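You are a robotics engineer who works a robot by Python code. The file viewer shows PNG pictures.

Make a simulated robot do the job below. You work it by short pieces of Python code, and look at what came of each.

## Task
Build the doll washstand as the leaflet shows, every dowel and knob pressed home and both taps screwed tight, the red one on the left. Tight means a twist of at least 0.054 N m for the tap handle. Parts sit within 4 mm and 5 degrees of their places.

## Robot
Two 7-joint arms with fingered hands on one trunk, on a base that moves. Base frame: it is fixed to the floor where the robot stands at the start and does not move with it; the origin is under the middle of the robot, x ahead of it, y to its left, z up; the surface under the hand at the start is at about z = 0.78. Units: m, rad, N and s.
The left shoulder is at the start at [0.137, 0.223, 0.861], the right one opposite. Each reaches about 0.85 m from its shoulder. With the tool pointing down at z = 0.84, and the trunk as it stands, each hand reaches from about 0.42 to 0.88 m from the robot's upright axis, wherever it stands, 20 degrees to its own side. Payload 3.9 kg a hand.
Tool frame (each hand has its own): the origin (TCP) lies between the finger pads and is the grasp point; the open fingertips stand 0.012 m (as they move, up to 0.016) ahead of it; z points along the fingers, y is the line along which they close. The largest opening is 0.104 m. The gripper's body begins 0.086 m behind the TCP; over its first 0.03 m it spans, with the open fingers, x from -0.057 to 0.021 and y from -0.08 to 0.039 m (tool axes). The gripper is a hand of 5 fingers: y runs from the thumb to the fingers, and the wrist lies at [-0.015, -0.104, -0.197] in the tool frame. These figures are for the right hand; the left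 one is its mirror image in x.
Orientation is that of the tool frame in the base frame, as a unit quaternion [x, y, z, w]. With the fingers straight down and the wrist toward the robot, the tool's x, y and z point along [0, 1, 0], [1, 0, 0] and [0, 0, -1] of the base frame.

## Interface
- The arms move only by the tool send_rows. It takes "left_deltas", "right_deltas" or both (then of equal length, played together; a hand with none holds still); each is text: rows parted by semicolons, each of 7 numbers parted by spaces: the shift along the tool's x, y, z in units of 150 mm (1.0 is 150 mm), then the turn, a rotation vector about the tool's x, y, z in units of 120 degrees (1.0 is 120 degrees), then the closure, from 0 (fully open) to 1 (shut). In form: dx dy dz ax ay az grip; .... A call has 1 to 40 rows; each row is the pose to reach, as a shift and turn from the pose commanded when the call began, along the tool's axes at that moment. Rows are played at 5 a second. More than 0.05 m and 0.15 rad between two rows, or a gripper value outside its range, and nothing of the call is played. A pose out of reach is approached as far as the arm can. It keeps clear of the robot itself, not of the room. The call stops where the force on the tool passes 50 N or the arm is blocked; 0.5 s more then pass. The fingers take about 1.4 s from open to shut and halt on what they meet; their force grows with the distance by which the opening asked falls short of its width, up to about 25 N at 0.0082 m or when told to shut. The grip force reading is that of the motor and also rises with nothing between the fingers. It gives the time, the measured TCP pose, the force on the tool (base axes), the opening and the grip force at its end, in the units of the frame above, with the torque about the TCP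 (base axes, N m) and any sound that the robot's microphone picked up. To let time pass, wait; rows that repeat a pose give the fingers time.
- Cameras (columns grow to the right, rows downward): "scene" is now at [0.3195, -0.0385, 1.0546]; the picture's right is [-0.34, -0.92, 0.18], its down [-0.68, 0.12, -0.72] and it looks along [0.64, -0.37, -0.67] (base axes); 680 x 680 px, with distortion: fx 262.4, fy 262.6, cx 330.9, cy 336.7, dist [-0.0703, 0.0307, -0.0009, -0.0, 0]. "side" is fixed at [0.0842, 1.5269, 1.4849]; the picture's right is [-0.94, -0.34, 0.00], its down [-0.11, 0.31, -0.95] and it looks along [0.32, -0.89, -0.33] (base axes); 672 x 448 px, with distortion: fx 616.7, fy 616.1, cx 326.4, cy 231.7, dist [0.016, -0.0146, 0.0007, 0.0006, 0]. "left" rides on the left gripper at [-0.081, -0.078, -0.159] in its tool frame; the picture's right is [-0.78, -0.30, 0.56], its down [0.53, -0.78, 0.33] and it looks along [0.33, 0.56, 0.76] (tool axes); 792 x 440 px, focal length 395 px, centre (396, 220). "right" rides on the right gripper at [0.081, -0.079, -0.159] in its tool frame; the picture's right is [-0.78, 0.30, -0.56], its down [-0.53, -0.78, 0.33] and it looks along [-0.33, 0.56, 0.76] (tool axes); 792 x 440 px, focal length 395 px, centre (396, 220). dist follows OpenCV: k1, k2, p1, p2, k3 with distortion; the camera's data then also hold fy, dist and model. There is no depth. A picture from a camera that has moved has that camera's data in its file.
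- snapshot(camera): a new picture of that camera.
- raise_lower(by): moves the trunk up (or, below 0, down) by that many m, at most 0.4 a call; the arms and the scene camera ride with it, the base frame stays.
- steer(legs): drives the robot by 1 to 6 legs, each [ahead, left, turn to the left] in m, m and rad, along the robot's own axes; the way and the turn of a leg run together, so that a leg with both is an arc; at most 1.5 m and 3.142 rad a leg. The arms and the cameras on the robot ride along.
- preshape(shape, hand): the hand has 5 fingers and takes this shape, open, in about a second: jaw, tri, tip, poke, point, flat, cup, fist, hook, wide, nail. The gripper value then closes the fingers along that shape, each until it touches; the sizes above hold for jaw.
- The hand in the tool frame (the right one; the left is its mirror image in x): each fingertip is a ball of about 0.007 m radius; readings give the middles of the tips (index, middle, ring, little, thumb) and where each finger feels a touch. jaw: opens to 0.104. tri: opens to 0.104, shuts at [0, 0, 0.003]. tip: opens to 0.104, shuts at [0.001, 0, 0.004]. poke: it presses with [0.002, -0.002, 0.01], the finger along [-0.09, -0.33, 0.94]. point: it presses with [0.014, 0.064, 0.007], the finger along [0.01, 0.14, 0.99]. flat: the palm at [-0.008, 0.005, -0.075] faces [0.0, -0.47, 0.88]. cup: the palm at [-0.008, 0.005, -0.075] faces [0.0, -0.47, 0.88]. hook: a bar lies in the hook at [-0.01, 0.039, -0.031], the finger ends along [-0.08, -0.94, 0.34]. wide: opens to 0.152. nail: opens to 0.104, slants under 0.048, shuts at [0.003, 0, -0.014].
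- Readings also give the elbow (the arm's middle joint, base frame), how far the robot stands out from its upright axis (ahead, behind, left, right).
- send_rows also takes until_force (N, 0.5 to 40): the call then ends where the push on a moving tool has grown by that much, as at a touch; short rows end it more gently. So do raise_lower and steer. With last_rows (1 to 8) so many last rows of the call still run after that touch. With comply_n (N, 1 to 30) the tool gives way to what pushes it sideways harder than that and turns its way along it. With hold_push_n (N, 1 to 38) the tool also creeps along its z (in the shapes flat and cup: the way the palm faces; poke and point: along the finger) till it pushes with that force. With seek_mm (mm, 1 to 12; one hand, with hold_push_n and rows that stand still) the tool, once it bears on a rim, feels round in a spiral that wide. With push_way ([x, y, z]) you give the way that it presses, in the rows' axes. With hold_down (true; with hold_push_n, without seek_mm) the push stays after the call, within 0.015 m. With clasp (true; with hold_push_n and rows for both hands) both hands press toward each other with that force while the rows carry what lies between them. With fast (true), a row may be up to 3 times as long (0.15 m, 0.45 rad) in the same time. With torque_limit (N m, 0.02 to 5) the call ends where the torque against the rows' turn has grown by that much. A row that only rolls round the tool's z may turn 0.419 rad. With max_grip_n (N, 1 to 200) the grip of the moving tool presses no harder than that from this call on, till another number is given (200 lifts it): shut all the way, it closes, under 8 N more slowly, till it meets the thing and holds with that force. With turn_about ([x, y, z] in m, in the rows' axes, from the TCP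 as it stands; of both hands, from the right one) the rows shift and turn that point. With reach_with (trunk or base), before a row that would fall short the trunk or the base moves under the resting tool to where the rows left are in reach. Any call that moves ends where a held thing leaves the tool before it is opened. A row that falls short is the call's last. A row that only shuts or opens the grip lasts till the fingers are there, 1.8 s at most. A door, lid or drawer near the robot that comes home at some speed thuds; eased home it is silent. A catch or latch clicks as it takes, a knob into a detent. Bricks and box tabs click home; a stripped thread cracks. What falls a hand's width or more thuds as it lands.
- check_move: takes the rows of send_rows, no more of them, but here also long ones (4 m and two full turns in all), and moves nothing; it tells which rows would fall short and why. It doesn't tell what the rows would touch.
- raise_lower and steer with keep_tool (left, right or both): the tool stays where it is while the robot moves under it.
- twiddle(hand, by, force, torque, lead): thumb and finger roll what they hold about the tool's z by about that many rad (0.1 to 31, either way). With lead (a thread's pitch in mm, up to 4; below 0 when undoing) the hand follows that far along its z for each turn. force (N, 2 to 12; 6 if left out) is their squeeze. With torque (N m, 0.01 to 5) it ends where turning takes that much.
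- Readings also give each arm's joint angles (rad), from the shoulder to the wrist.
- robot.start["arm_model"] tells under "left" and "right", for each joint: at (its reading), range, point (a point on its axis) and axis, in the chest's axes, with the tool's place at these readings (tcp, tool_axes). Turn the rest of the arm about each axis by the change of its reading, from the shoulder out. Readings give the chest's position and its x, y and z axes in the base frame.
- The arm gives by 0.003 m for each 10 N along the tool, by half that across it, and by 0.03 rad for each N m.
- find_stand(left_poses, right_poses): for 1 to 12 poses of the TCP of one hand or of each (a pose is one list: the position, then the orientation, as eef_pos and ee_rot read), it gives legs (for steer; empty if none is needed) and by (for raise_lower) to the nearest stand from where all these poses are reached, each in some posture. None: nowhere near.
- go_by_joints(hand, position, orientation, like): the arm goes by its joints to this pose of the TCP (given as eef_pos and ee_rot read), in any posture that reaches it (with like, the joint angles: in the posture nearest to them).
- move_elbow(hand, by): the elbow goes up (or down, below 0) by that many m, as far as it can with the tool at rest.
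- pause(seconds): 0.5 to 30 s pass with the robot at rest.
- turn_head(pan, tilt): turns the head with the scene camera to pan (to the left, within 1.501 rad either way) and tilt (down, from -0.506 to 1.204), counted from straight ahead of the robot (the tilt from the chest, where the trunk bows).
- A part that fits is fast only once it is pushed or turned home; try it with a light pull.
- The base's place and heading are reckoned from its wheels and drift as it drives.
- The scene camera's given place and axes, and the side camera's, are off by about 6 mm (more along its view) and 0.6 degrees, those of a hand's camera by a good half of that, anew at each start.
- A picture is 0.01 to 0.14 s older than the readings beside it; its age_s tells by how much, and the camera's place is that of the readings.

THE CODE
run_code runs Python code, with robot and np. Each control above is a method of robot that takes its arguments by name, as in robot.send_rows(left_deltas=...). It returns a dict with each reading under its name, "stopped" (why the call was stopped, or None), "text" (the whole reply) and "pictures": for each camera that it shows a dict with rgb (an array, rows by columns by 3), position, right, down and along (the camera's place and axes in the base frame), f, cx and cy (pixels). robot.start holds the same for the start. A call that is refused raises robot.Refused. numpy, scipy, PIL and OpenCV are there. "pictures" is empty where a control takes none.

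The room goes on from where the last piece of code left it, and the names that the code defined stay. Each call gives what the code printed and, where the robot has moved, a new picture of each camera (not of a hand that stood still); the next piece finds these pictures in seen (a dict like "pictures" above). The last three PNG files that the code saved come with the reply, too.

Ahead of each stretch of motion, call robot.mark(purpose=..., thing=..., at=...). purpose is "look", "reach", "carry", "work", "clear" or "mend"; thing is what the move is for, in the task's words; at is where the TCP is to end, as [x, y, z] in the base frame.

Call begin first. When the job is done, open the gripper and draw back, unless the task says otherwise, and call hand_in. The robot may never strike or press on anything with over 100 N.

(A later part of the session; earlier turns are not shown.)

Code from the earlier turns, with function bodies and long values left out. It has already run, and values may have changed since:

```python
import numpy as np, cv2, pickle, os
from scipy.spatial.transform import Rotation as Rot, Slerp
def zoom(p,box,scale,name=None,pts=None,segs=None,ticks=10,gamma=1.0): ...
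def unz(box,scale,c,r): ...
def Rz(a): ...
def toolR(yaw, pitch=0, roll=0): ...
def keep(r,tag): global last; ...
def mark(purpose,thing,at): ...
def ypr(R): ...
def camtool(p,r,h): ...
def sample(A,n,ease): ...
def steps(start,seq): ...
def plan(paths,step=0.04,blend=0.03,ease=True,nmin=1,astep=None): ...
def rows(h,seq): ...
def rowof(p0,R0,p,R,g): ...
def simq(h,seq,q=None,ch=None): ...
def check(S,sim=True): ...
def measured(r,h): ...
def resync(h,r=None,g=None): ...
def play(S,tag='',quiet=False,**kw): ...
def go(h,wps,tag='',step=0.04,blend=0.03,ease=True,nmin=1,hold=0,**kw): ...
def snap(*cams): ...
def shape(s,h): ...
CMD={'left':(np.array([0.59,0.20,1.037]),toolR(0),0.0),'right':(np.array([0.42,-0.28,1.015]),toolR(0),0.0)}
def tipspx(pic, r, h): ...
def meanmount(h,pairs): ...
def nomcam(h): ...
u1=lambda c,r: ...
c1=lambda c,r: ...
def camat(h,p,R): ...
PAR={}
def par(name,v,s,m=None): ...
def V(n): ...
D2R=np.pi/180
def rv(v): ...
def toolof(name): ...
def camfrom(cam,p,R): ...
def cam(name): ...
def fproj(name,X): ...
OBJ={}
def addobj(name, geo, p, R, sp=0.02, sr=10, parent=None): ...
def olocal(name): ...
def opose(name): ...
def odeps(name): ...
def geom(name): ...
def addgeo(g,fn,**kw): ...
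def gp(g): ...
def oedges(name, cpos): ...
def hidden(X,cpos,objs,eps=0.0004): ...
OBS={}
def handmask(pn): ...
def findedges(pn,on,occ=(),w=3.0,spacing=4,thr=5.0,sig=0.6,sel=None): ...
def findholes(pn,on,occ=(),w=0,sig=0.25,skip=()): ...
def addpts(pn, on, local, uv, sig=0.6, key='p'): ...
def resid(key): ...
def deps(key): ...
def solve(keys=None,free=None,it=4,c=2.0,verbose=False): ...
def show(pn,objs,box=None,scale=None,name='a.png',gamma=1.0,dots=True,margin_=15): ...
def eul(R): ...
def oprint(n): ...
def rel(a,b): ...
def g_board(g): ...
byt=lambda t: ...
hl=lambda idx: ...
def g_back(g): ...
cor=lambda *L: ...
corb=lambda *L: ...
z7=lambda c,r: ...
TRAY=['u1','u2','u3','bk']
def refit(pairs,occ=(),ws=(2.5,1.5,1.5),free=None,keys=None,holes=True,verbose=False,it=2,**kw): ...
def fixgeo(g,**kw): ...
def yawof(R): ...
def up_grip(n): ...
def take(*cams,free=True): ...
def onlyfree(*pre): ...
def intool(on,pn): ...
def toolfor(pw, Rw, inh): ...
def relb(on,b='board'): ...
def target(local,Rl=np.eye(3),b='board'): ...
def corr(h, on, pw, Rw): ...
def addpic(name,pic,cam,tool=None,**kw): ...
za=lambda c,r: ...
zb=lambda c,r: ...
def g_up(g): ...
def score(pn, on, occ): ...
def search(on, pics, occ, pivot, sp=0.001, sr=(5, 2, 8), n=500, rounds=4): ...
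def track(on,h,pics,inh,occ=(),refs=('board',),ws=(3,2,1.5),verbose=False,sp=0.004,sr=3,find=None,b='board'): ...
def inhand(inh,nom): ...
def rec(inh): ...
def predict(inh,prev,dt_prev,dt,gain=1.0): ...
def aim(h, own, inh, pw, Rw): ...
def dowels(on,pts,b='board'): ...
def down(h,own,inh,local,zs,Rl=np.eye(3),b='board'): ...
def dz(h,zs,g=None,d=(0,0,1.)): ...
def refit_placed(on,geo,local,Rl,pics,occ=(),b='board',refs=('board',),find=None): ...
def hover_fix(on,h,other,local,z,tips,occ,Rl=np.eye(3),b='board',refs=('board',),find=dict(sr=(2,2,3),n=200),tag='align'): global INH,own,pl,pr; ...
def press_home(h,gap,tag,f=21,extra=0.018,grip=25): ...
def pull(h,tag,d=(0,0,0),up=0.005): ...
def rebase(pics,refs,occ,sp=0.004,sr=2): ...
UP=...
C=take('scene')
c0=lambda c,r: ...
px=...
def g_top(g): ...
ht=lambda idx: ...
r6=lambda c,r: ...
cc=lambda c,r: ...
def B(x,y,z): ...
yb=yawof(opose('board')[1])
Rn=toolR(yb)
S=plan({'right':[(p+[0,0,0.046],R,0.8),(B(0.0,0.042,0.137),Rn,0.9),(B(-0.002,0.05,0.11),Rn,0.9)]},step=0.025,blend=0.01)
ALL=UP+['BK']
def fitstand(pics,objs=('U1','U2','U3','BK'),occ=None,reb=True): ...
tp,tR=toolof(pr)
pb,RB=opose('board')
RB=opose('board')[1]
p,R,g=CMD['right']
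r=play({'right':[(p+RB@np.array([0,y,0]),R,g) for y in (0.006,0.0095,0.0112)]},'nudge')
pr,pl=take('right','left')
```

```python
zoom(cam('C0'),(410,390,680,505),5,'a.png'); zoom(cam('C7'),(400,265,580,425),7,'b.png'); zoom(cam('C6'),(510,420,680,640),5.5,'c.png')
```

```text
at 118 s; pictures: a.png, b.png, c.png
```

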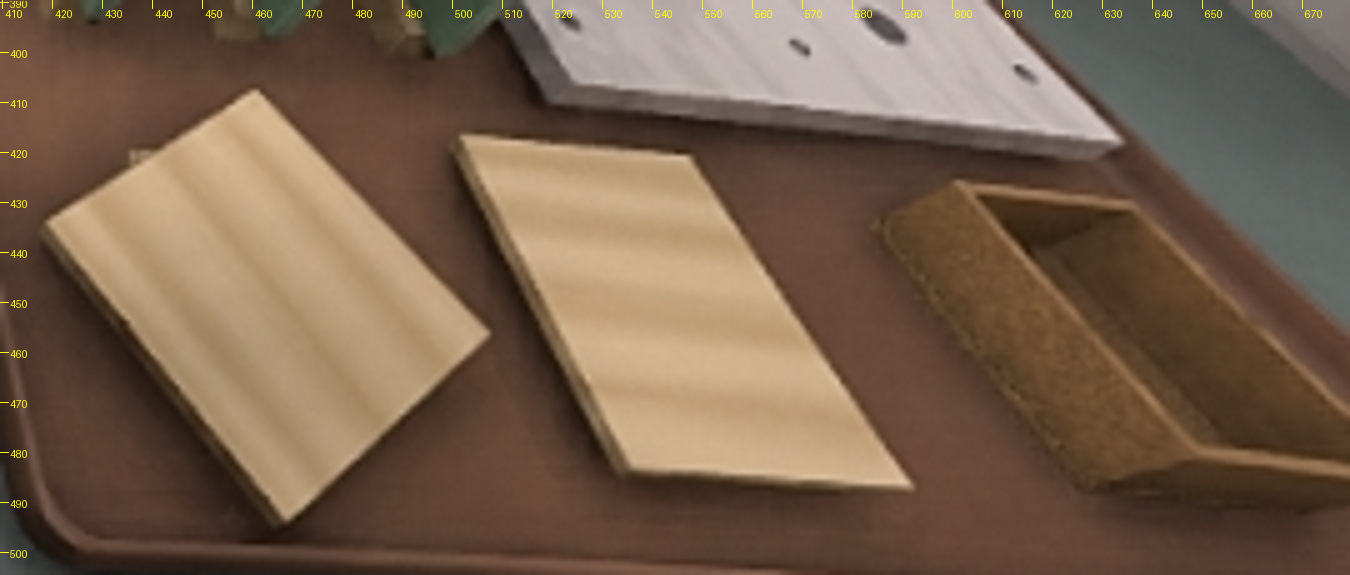

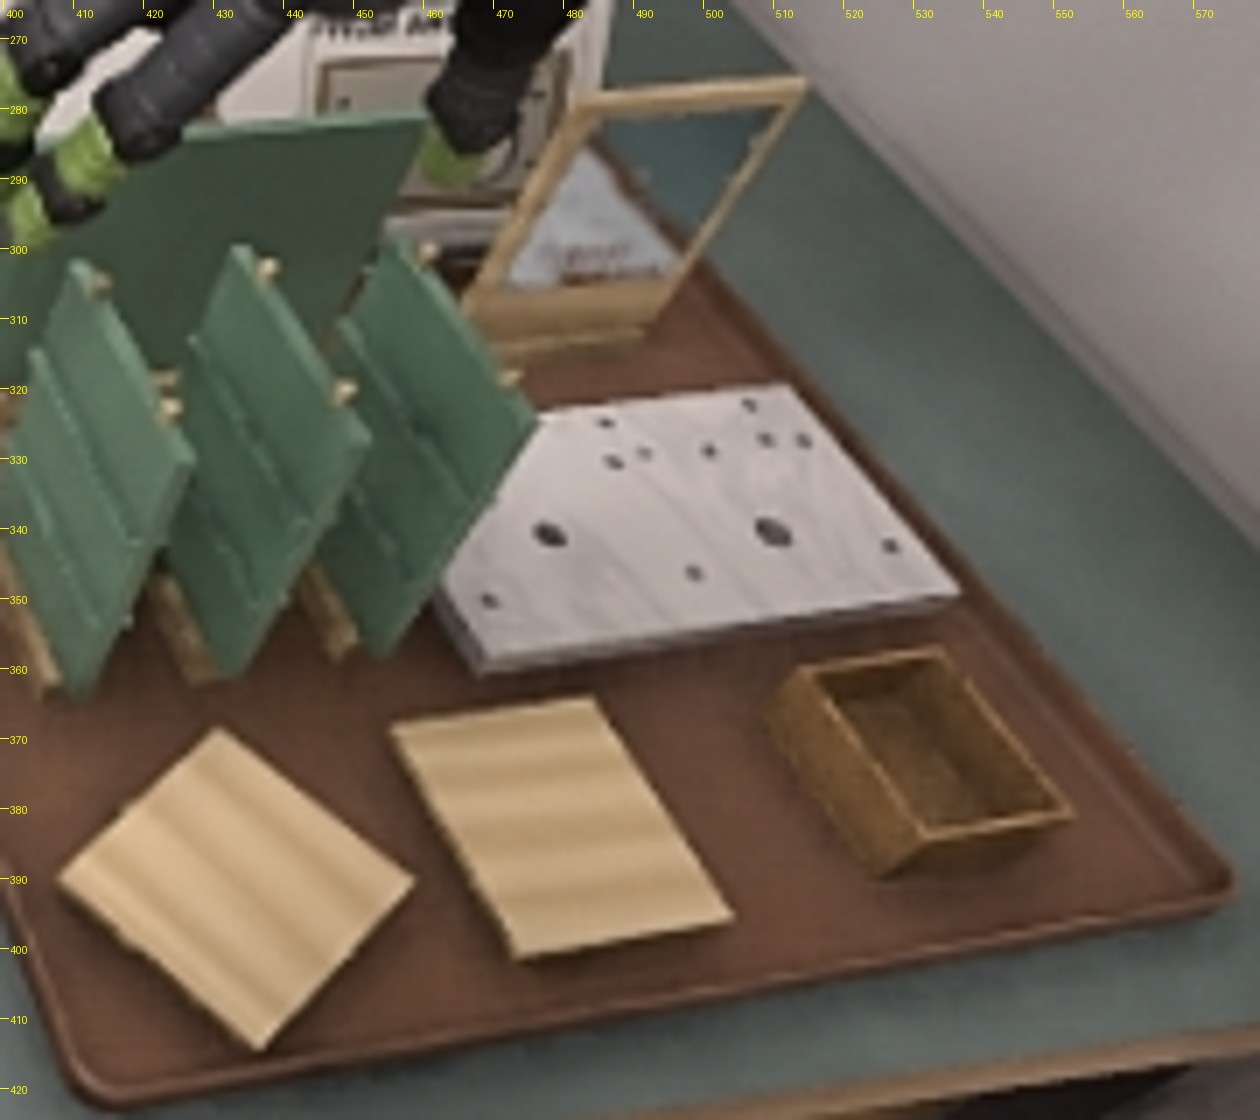

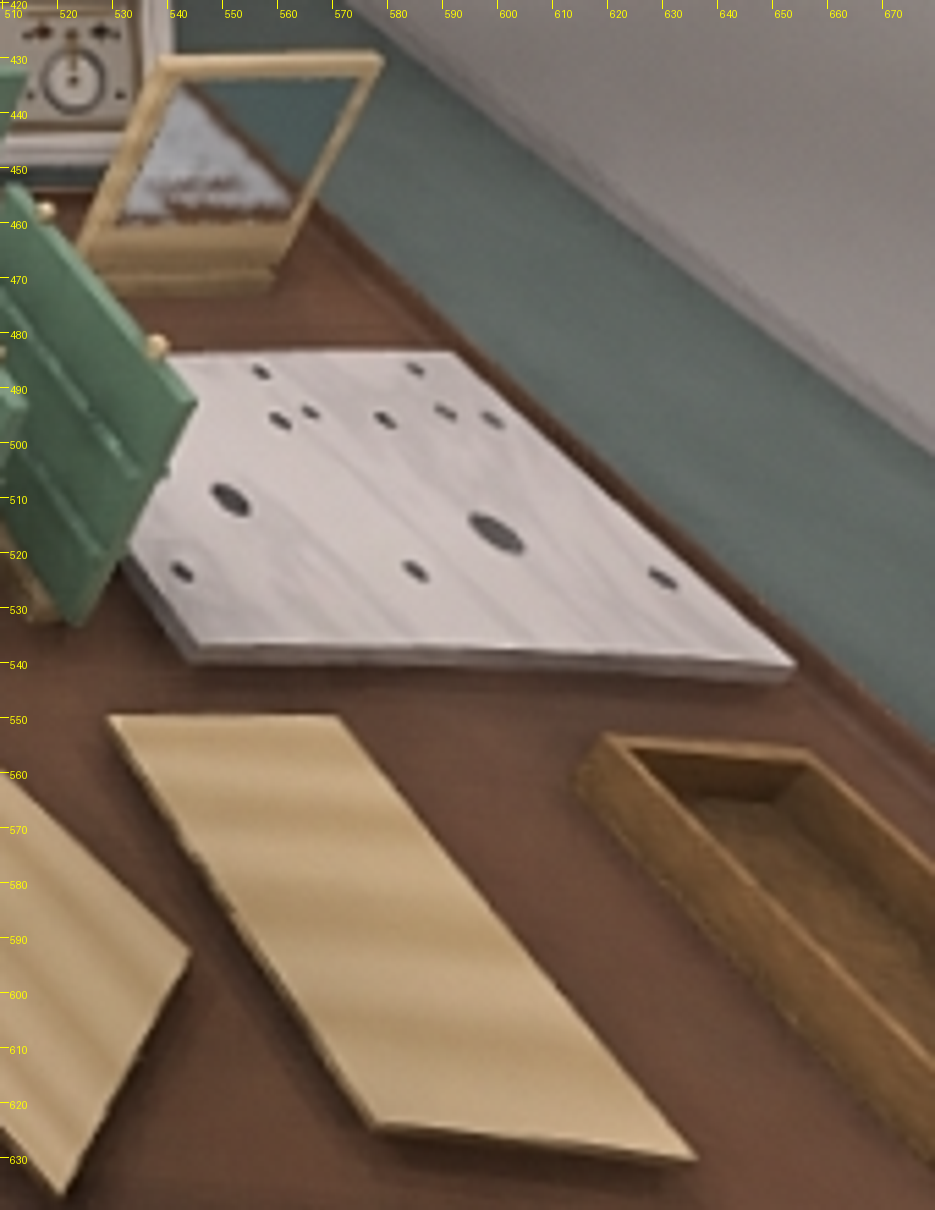

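```python
def g_shelf(g): return dict(boxes=[((-g['d']/2,-g['w']/2,-g['t']),(g['d']/2,g['w']/2,0))])
addgeo('shelf',g_shelf,d=(76,4),w=(69,4),t=(4,1.5))
def g_bask(g):
    d,w,h,t=g['d']/2,g['w']/2,g['h'],g['t']
    return dict(boxes=[((-d,w-t,0),(d,w,h)),((-d,-w,0),(d,-w+t,h)),((-d,-w,0),(-d+t,w,h)),((d-t,-w,0),(d,w,h))],occl=[((-d,-w,0),(d,w,0.003))])
addgeo('bask',g_bask,d=(60,5),w=(48,5),h=(28,4),t=(2.5,0.5))
def g_mir(g):
    w,t,h=g['w']/2,g['t']/2,g['h']
    return dict(boxes=[((-t,-w,0),(t,w,h))],cyls=[((0,s*0.030,0),(0,s*0.030,-0.006),0.002) for s in (-1,1)])
addgeo('mir',g_mir,w=(80,5),t=(6,1),h=(90,6))
a0=lambda c,r: unz((410,390),5,c,r); a7=lambda c,r: unz((400,265),7,c,r); a6=lambda c,r: unz((510,420),5.5,c,r)
for pn_ in ('C7','C6'): refit([(pn_,n) for n in TRAY+['tp']],occ=TRAY+['tp'],ws=(2.5,1.5),free=['pic:'+pn_],keys=[(pn_,n,k) for n in TRAY+['tp','board_1'] for k in 'eh'])
sc_=lambda *L:(lambda g:[(sx*g['d']/2,sy*g['w']/2,0) for sx,sy in L])
addobj('s2','shelf',[0.385,-0.375,0.797],Rz(1),0.02,[0.3,0.3,10]); addobj('s1','shelf',[0.378,-0.268,0.797],Rz(-57),0.02,[0.3,0.3,20])
addpts('C0','s2',sc_((1,1),(1,-1),(-1,-1),(-1,1)),[a0(460,133),a0(692,155),a0(915,489),a0(626,468)],0.7)
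addpts('C7','s2',sc_((1,1),(1,-1),(-1,-1),(-1,1)),[a7(391,722),a7(594,695),a7(734,916),a7(518,956)],0.7)
addpts('C0','s1',sc_((1,1),(1,-1),(-1,-1),(-1,1)),[a0(257,89),a0(492,333),a0(284,522),a0(44,222)],0.7)
addpts('C7','s1',sc_((1,1),(1,-1),(-1,-1),(-1,1)),[a7(219,727),a7(417,880),a7(262,1050),a7(57,879)],0.7)
bc_=lambda *L:(lambda g:[(sx*g['d']/2,sy*g['w']/2,sz*g['h']) for sx,sy,sz in L])
addobj('bs','bask',[0.385,-0.495,0.784],Rz(1),[0.02,0.02,0.003],[0.3,0.3,10])
addpts('C0','bs',bc_((1,1,1),(1,-1,1),(-1,1,1),(-1,1,0),(1,1,0)),[a0(957,179),a0(1136,202),a0(1196,455),a0(1085,490),a0(872,228)],0.7)
addpts('C7','bs',bc_((1,1,1),(1,-1,1),(-1,-1,1),(-1,1,1),(-1,1,0)),[a7(798,665),a7(942,648),a7(1076,818),a7(922,840),a7(880,878)],0.7)
addobj('mr','mir',[0.60,-0.50,0.794],Rz(1),[0.02,0.02,0.002],[0.3,0.3,10])
addpts('C7','mr',corb((-1,1,1),(-1,-1,1),(-1,-1,0)),[a7(583,103),a7(810,85),a7(660,328)],0.8)
addpts('C6','mr',corb((-1,1,1),(-1,-1,1),(-1,-1,0)),[a6(165,65),a6(385,60),a6(275,268)],0.8)
addpts('R6','mr',corb((-1,1,1),(1,1,1)),[r6(968,98),r6(980,78)],0.8)
NEW=['s1','s2','bs','mr']
solve([k for k in OBS if k[1] in NEW],['obj:'+n for n in NEW]+['geo:shelf','geo:bask','geo:mir'],it=8,c=5,verbose=True)
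print(gp('shelf'),gp('bask'),gp('mir'))
for n in NEW: oprint(n)
```

```text
('C0', 's2', 'p') 8 med 0.23 px, >1px: 0
('C7', 's2', 'p') 8 med 0.16 px, >1px: 0
('C0', 's1', 'p') 8 med 0.14 px, >1px: 0
('C7', 's1', 'p') 8 med 0.12 px, >1px: 0
('C0', 'bs', 'p') 10 med 0.45 px, >1px: 0
('C7', 'bs', 'p') 10 med 0.17 px, >1px: 0
('C7', 'mr', 'p') 6 med 0.28 px, >1px: 1
('C6', 'mr', 'p') 6 med 0.29 px, >1px: 0
('R6', 'mr', 'p') 4 med 0.44 px, >1px: 0
{'d': 80.09, 'w': 70.67, 't': 4.0} {'d': 63.36, 'w': 53.07, 'h': 24.65, 't': 2.5} {'w': 86.83, 't': 5.56, 'h': 110.12}
s1 [ 384.7 -277.4  794.3] rpy [ -0.04  -0.08 -57.99] sd [1.37 1.97 2.71] [0.29 0.29 0.38]
s2 [ 389.3 -383.5  795.4] rpy [-0.11 -0.06  0.51] sd [1.1  2.29 2.08] [0.29 0.28 0.44]
bs [ 390.9 -508.   784.2] rpy [-0.07  0.08  0.48] sd [0.76 2.07 1.47] [0.29 0.28 0.79]
mr [ 590.4 -493.2  795.2] rpy [-0.05  0.06  0.12] sd [1.59 1.8  1.79] [0.29 0.29 1.08]
at 118 s; pictures: none, as the robot has not moved
```

```python
p,R,g=CMD['right']
mark('clear','left upright',p+[0,-0.01,0.05])
r=go('right',[(p+RB@np.array([0,-0.008,0.004]),None,None),(p+[-0.005,-0.012,0.05],None,None),(np.array([0.53,-0.2,0.95]),toolR(2),None)],'to_top1',step=0.04,blend=0.008,quiet=True)
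pt,Rt=opose('tp'); yt=yawof(Rt); gpt=pt+Rz(yt)@np.array([0.003,0.005,-0.004]); gRt=toolR(yt)
mark('reach','marble top',gpt)
shape('wide','right')
S=plan({'right':[(np.array([0.485,-0.35,0.90]),gRt,0.26),(gpt+[-0.002,0.0,0.055],gRt,0.26),(gpt+[0,0,0.025],gRt,0.26)]},step=0.035,blend=0.015)
if check(S):
    r=play(S,'top_hover'); print(r['right_fingertips'])
    pr,pl=take('right','left')
    refit([(pr,'tp')],occ=['tp','mr'],ws=(4,2,1.5),free=['pic:'+pr],verbose=True)
    INH=intool('tp',pr); print(INH[0],eul(toolR(0)@INH[1]),V('pic:'+pr)[:3]*1000)
    fitstand([pl],('U3',),reb=False)
    show(pr,['tp','mr','bs','s2'],name='a.png')
```

```text
right wide 0.1491 [[0.0066, 0.0816, -0.014], [-0.0104, 0.0802, -0.0115], [-0.0297, 0.0736, -0.0117], [-0.0474, 0.0689, -0.0287], [-0.0004, -0.0819, -0.0146]]
right 12 rows; sim err 0.0001 margin 0.45 elbow zmin 1.05 q end [ 1.54  1.49 -1.5   1.76  1.34 -0.84  0.33] elb [ 0.1  -0.55  1.05]
every row is in reach
t=125.0 stopped=None
  right [ 0.4923 -0.4731  0.8251] yaw 0.83 z [-0.0078 -0.0044 -1.    ] F [ 0.2 -0.1  0.3] M [0.01 0.03 0.  ] open 0.1116 gf 0.1 
     q [1.463, 1.511, -1.405, 1.784, 1.328, -0.866, 0.34] elb [ 0.092 -0.549  1.054]
  | right joints allow a turn about the tool's z of: [2.793, -2.967]
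  meas-cmd right [-3.5 -1.4  3.6] [-0.25  0.45 -0.3 ]
[[0.0059, 0.0628, 0.0014], [-0.0113, 0.0641, 0.0016], [-0.0274, 0.0642, -0.0019], [-0.0428, 0.061, -0.0211], [-0.0004, -0.0643, -0.0004]]
('R81', 'tp', 'e') 258 med 0.08 px, >1px: 0
('R81', 'tp', 'h') 14 med 0.13 px, >1px: 0
[-0.0031  0.0014  0.0254] [ 0.13 -0.15  0.19] [-1.5853 -0.8252  1.7363]
U3 [-0.11 78.16  0.16] [-0.06  0.03 -0.15] top [ -0.05  78.28 113.16]
a.png box (0, 31, 645, 440) scale 2.016
at 125 s; pictures: scene, right, side, a.png
```

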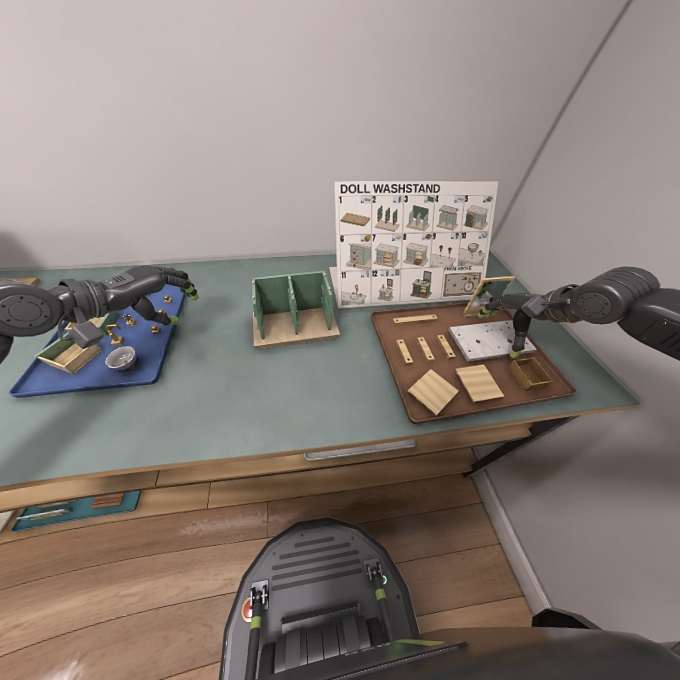

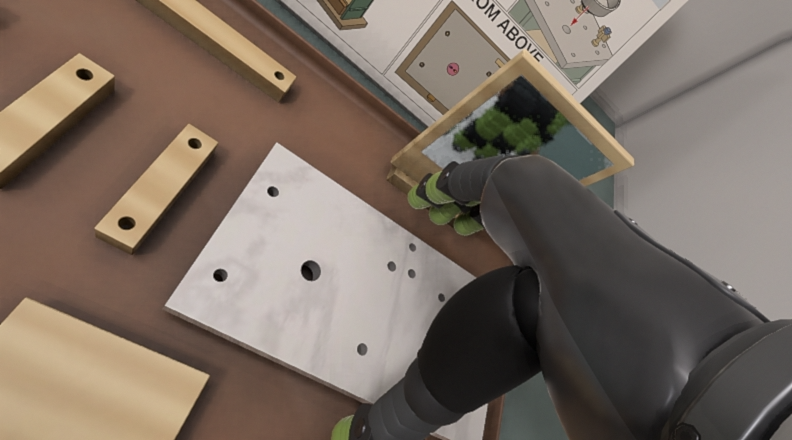

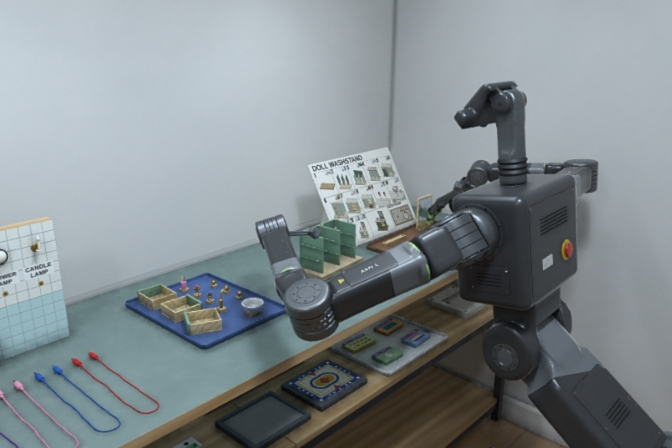

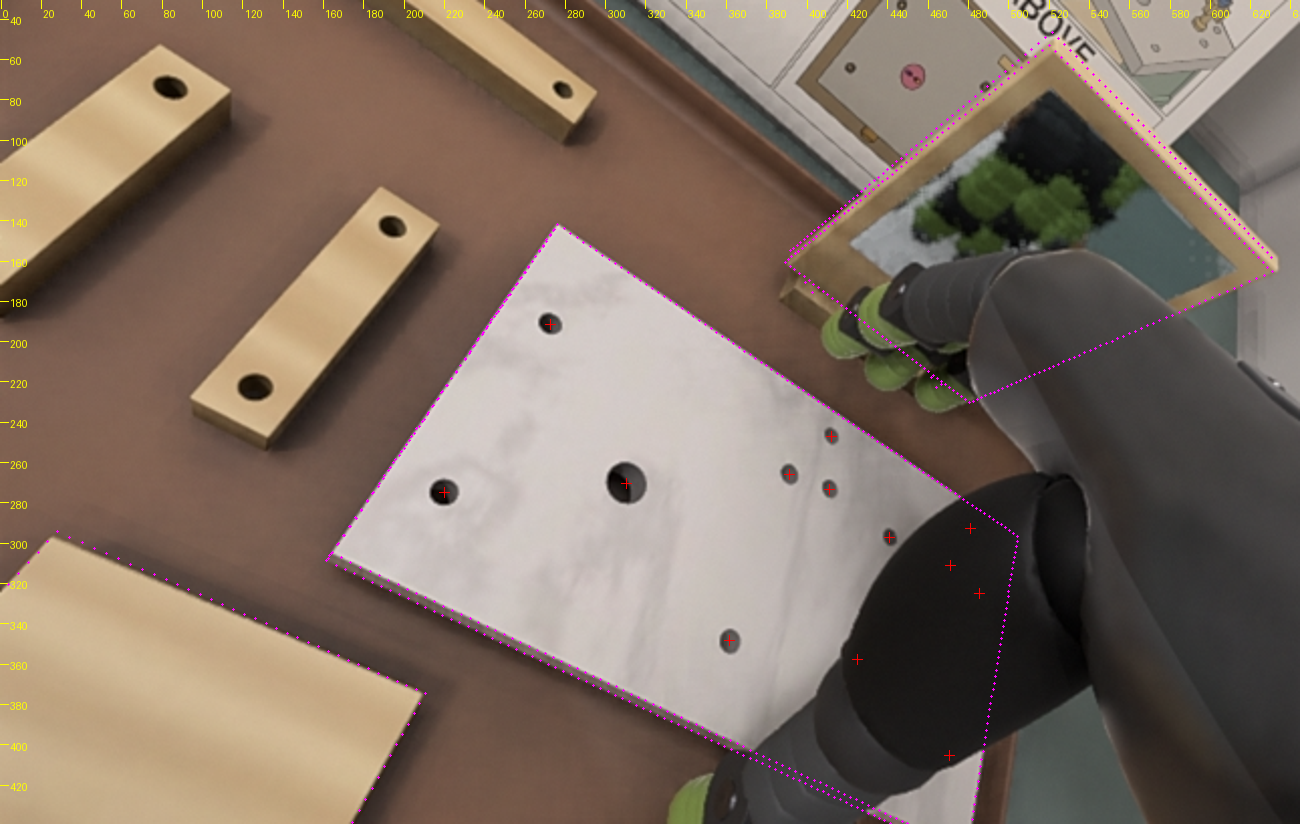

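```python
p,R,g=CMD['right']; d=np.array([0.0019,0.0044,0.029])
r=go('right',[(p+R@(d*[1,1,0.3]),None,None),(p+R@d,None,None)],'top_down',step=0.012,blend=0.004)
pr=take('right'); refit([(pr,'tp')],occ=['tp','mr'],ws=(5,3,1.5),free=['pic:'+pr],verbose=True)
INH=intool('tp',pr); print(INH[0],eul(toolR(0)@INH[1]))
if abs(INH[0][1]+0.003)<0.002 and abs(INH[0][2]+0.0036)<0.002:
    r=go('right',[(None,None,0.45)],'top_grip',step=1,max_grip_n=12); print(r['right_fingertips'])
```

```text
t=126.9 stopped=None
  right [ 0.4962 -0.4703  0.7965] yaw 0.83 z [-0.0078 -0.0044 -1.    ] F [ 0.1 -0.8  0. ] M [ 0.03  0.   -0.03] open 0.1116 gf 0.2 
     q [1.41, 1.485, -1.431, 1.761, 1.283, -0.794, 0.372] elb [ 0.101 -0.548  1.048]
  | right joints allow a turn about the tool's z of: [2.793, -2.793]
  meas-cmd right [-4.1 -0.6  4. ] [-0.25  0.45 -0.3 ]
('R83', 'tp', 'e') 258 med 0.09 px, >1px: 0
('R83', 'tp', 'h') 16 med 0.19 px, >1px: 0
[-0.0054 -0.0032 -0.0034] [ 0.11 -0.17  0.21]
t=128.2 stopped=None
  right [ 0.4963 -0.4702  0.7969] yaw 0.83 z [-0.0089 -0.0061 -0.9999] F [2.1 1.  2.9] M [-0.04  0.21  0.02] open 0.0899 gf 11.8 
     q [1.412, 1.482, -1.431, 1.761, 1.283, -0.798, 0.374] elb [ 0.101 -0.549  1.046]
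  | left_mean force: [-0.13, 0.1, 0.06]
  | right_mean force: [0.99, -0.4, 0.71]
  | right_touch: [[0.0062, 0.0477, 0.0012], [-0.0118, 0.0481, 0.0048], [-0.0265, 0.0465, 0.0003], -, [0.0007, -0.051, -0.0053]]
  | right joints allow a turn about the tool's z of: [2.793, -2.793]
  meas-cmd right [-3.9 -0.4  4.4] [-0.35  0.51 -0.3 ]
[[0.0059, 0.0511, 0.0034], [-0.0107, 0.0515, 0.0043], [-0.0271, 0.0529, 0.0005], [-0.0418, 0.0438, -0.0127], [-0.0002, -0.0586, 0.0022]]
at 128 s; pictures: scene, right, side
```

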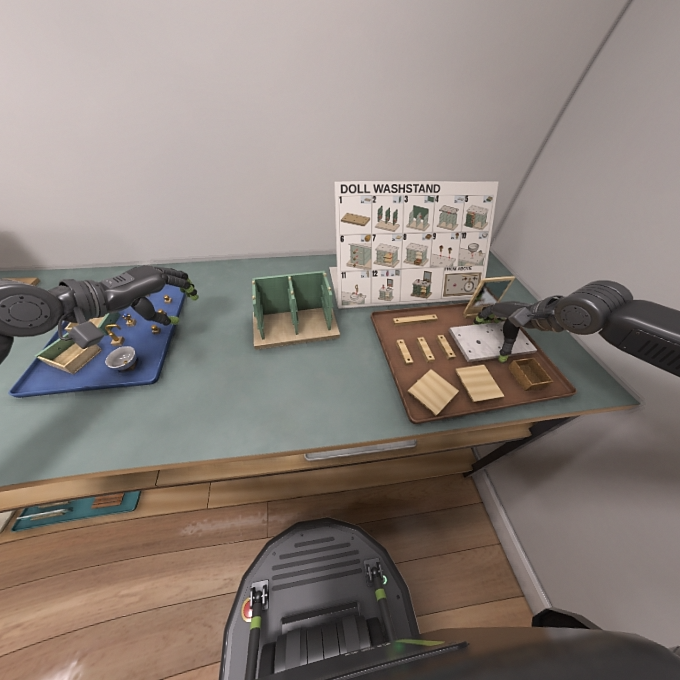

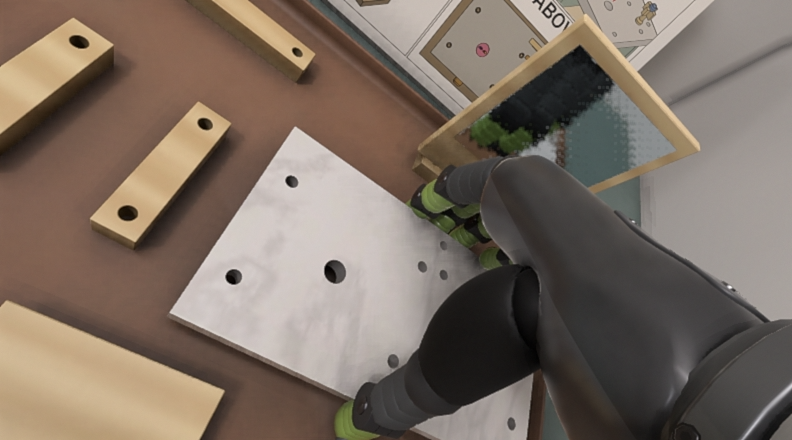

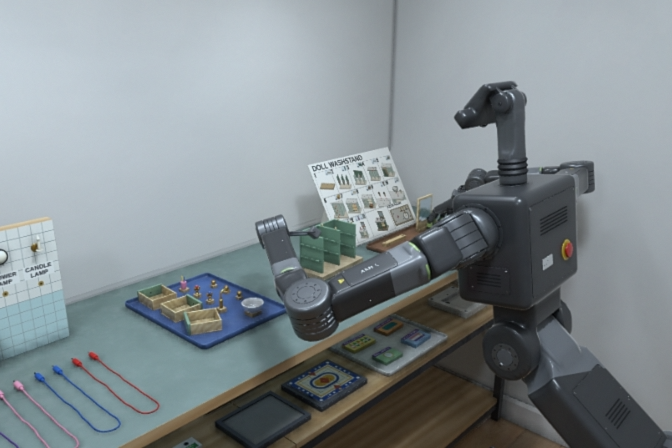

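```python
def nudgecmd(h,r=None,k=0.6):
    p,R=measured(r or last,h); cp,cR,g=CMD[h]
    CMD[h]=(cp+k*(p-cp),Rot.from_rotvec(k*Rot.from_matrix(R@cR.T).as_rotvec()).as_matrix()@cR,g)
nudgecmd('right',byt('top_down'),0.9)
mark('carry','marble top',B(0.003,0.005,0.135))
r=play(dz('right',[0.003,0.008,0.016]),'top_lift'); print(r['right_fingertips'])
pr=take('right'); own=pr
addobj('h','top',[0,0,0],np.eye(3))
for k in [k for k in OBS if k[1]=='h']: del OBS[k]
tp,tR=toolof(pr); addobj('h','top',tp+tR@INH[0],tR@INH[1],0.004,4)
search('h',[pr],['h'],tp,sp=0.002,sr=(3,3,2),n=300)
refit([(pr,'h')],occ=['h'],ws=(4,2,1.5),free=['obj:h'],verbose=True); oprint('h')
INH=intool('h',pr); print(INH[0],eul(toolR(0)@INH[1])); show(pr,['h'],name='a.png')
```

```text
t=129.3 stopped=None
  right [ 0.4947 -0.4719  0.8105] yaw 0.83 z [-0.0083 -0.0016 -1.    ] F [-1.1 -0.2 -3.5] M [ 0.02 -0.02  0.03] open 0.0956 gf 12.3 
     q [1.429, 1.494, -1.405, 1.773, 1.306, -0.836, 0.36] elb [ 0.096 -0.55   1.051]
  | right_touch: [[0.0061, 0.0474, 0.0023], [-0.0106, 0.0468, 0.0044], [-0.0264, 0.0471, 0.0006], -, [0.0007, -0.0513, -0.0032]]
  | right joints allow a turn about the tool's z of: [2.793, -2.967]
  meas-cmd right [-1.8 -1.6 -1.6] [ 0.13  0.08 -0.03]
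[[0.0059, 0.0511, 0.0034], [-0.0107, 0.0515, 0.0043], [-0.0271, 0.0529, 0.0005], [-0.0428, 0.0442, -0.0137], [-0.0002, -0.0586, 0.0022]]
('R84', 'h', 'e') 135 med 0.08 px, >1px: 1
('R84', 'h', 'h') 14 med 0.18 px, >1px: 1
h [ 489.3 -477.2  813.5] rpy [ 3.52 -1.07  0.29] sd [0.05 0.06 0.13] [0.08 0.14 0.04]
[-0.0062 -0.0058 -0.0017] [ 3.67 -1.44 -0.51]
a.png box (150, 105, 548, 440) scale 2.985
at 129 s; pictures: scene, right, side, a.png
```

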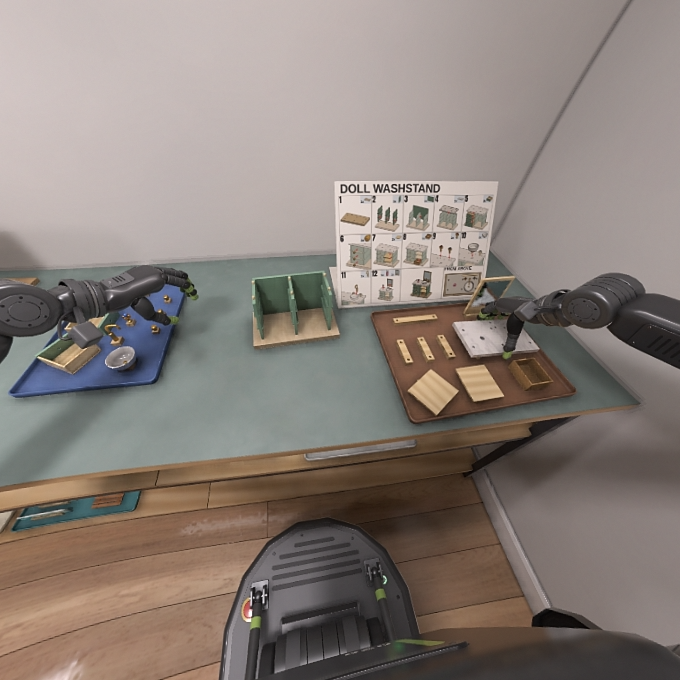

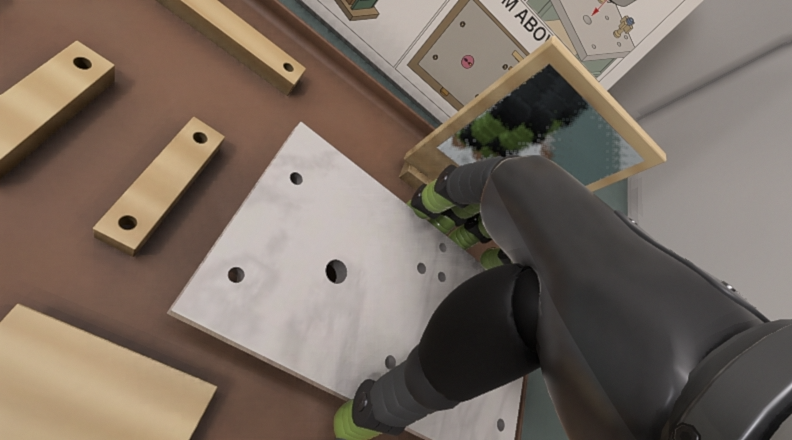

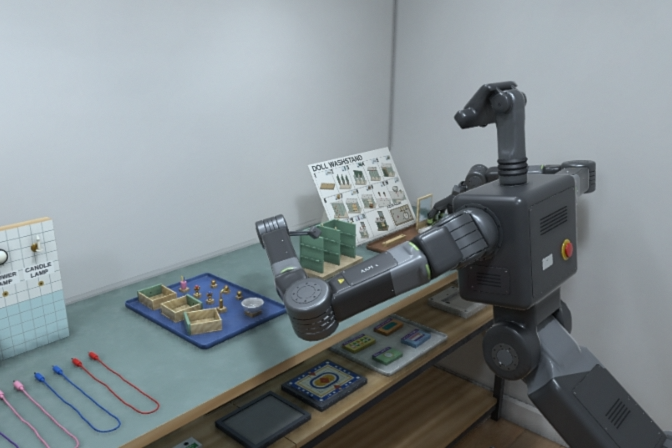

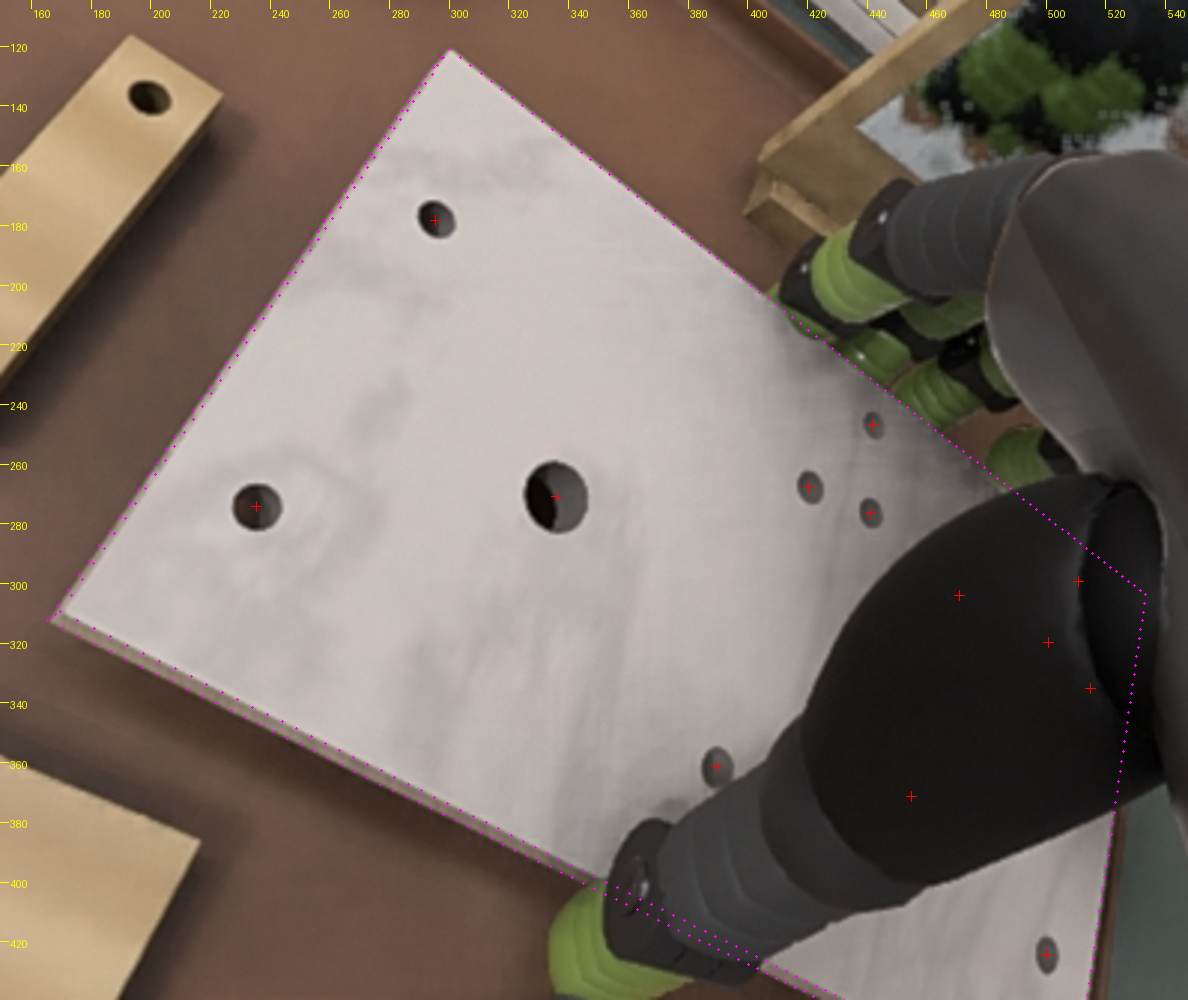

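```python
def track1(on,h,inh,occ=(),find=None,ws=(4,2,1.5)):
    global pr,own
    pr=take(h); own=pr; geo=OBJ[on]['geo']
    for k in [k for k in OBS if k[1]==on]: del OBS[k]
    tp,tR=toolof(pr); addobj(on,geo,tp+tR@inh[0],tR@inh[1],0.004,4)
    if find is not None: search(on,[pr],[on]+list(occ),tp,**find)
    refit([(pr,on)],occ=[on]+list(occ),ws=ws,free=['obj:'+on]); r_=np.abs(resid((pr,on,'e'))*OBS[(pr,on,'e')]['sig']); print(len(r_),'med %.2f'%np.median(r_),end=' '); oprint(on)
    return intool(on,pr)
r=play(dz('right',[0.003,0.006,0.009,0.012]),'top_lift2')
INH=track1('h','right',INH); print(INH[0],eul(toolR(0)@INH[1]))
```

```text
t=130.5 stopped=None
  right [ 0.4962 -0.4713  0.8245] yaw 0.83 z [-0.0033 -0.005  -1.    ] F [ 0.5 -0.2 -4.4] M [0.01 0.01 0.  ] open 0.0956 gf 12.3 
     q [1.445, 1.497, -1.386, 1.777, 1.321, -0.869, 0.347] elb [ 0.098 -0.548  1.052]
  | right_touch: [[0.007, 0.0467, 0.002], [-0.012, 0.0468, 0.0034], [-0.0261, 0.0466, 0.0001], -, [0.0011, -0.0513, -0.0031]]
  | right joints allow a turn about the tool's z of: [2.967, -2.793]
  meas-cmd right [-0.4 -1.   0.4] [-0.06 -0.21 -0.03]
123 med 0.09 h [ 490.3 -477.3  825.3] rpy [ 3.44 -1.27  0.27] sd [0.05 0.06 0.14] [0.1  0.15 0.04]
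[-0.0062 -0.0058 -0.0016] [ 3.64 -1.51 -0.53]
at 130 s; pictures: scene, right, side
```

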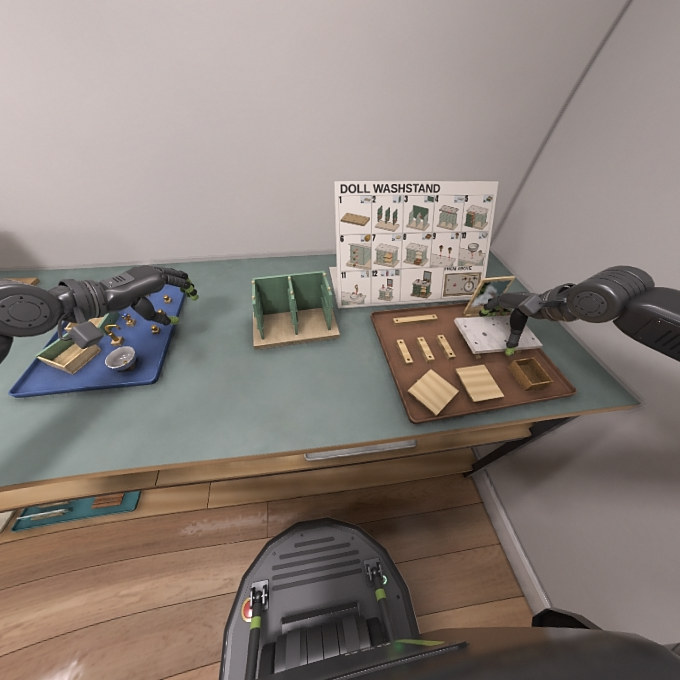

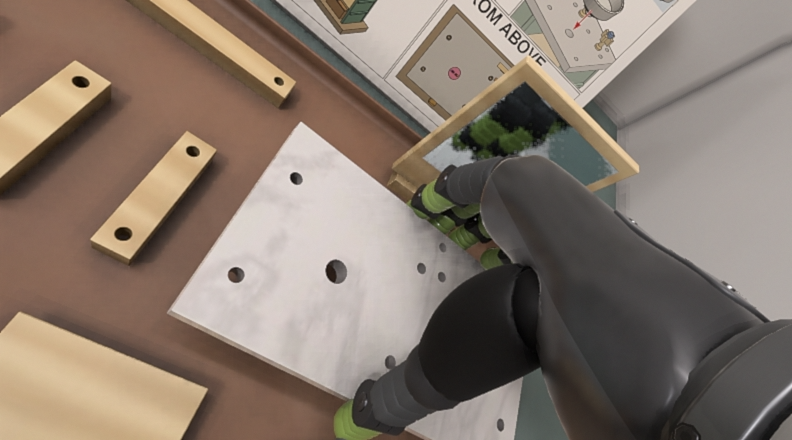

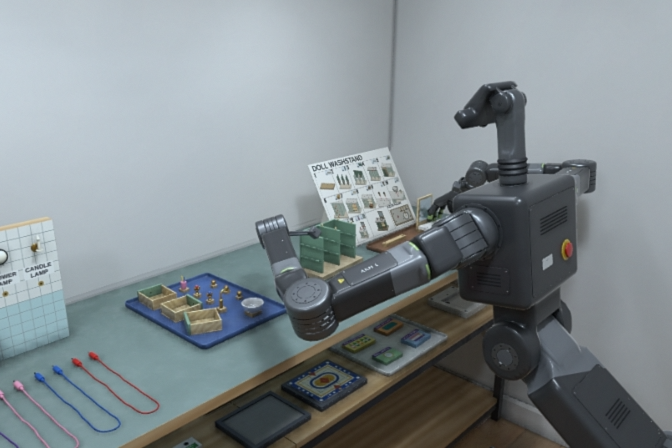

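```python
p,R,g=CMD['right']
tp,tR=toolfor(*target([0,0,0.139]),INH); print(tp,ypr(tR))
S=plan({'right':[(p+[-0.003,0.04,0.04],None,None),(np.array([0.50,-0.30,0.935]),tR,None),(np.array([0.57,-0.14,0.95]),tR,None),(tp+[0,-0.005,0.011],tR,None),(tp,tR,None)]},step=0.026,blend=0.025)
if check(S):
    mark('carry','marble top',tp)
    r=play(S,'top_carry')
    pr,pl=take('right','left'); own=pr
    REF=('board','U3','U2')
    INH=track('h','right',[pr,pl],INH,occ=ALL,refs=REF,ws=(4,2,1.5)); print(INH[0],eul(toolR(0)@INH[1]))
    show(pr,['h','board']+ALL,name='a.png'); show(pl,['h','board']+ALL,name='b.png')
```

```text
[ 0.6152 -0.0045  0.9299] (np.float64(3.6697571644654112), array([-0.0228, -0.0648, -0.9976]))
right 23 rows; sim err 0.0002 margin 0.46 elbow zmin 1.05 q end [ 1.76  0.21 -1.39  1.36  1.   -1.5   1.03] elb [ 0.38 -0.28  1.07]
every row is in reach
t=132.7 stopped=stopped in row 9 (right hand): the held thing left the tool; the commanded pose is now the measured one
  right [ 0.4997 -0.331   0.922 ] yaw 2.68 z [-0.0143 -0.0551 -0.9984] F [ 1.   0.2 -0.9] M [ 0.01  0.   -0.01] open 0.0837 gf 10.8 
     q [1.611, 1.257, -1.237, 2.028, 1.192, -1.34, 0.707] elb [ 0.171 -0.53   1.056]
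  | right joints allow a turn about the tool's z of: [2.618, -3.316]
  | heard: thud
  | stopped in row 9 (right hand): the held thing left the tool; the commanded pose is now the measured one
  meas-cmd right [0. 0. 0.] [0. 0. 0.]
R86 29 med 0.33 >1: 2; 
h in board [-134.93 -318.13  134.45] rpy [ 0.66  0.1  -0.61] sd [0.62 4.   1.43] [0.51 1.1  0.36]
[-0.0065 -0.0067 -0.0057] [ 3.83 -0.83 -0.25]
a.png box (0, 0, 552, 440) scale 2.273
b.png box (438, 0, 747, 256) scale 3.906
at 134 s; pictures: scene, right, side, a.png, b.png
```

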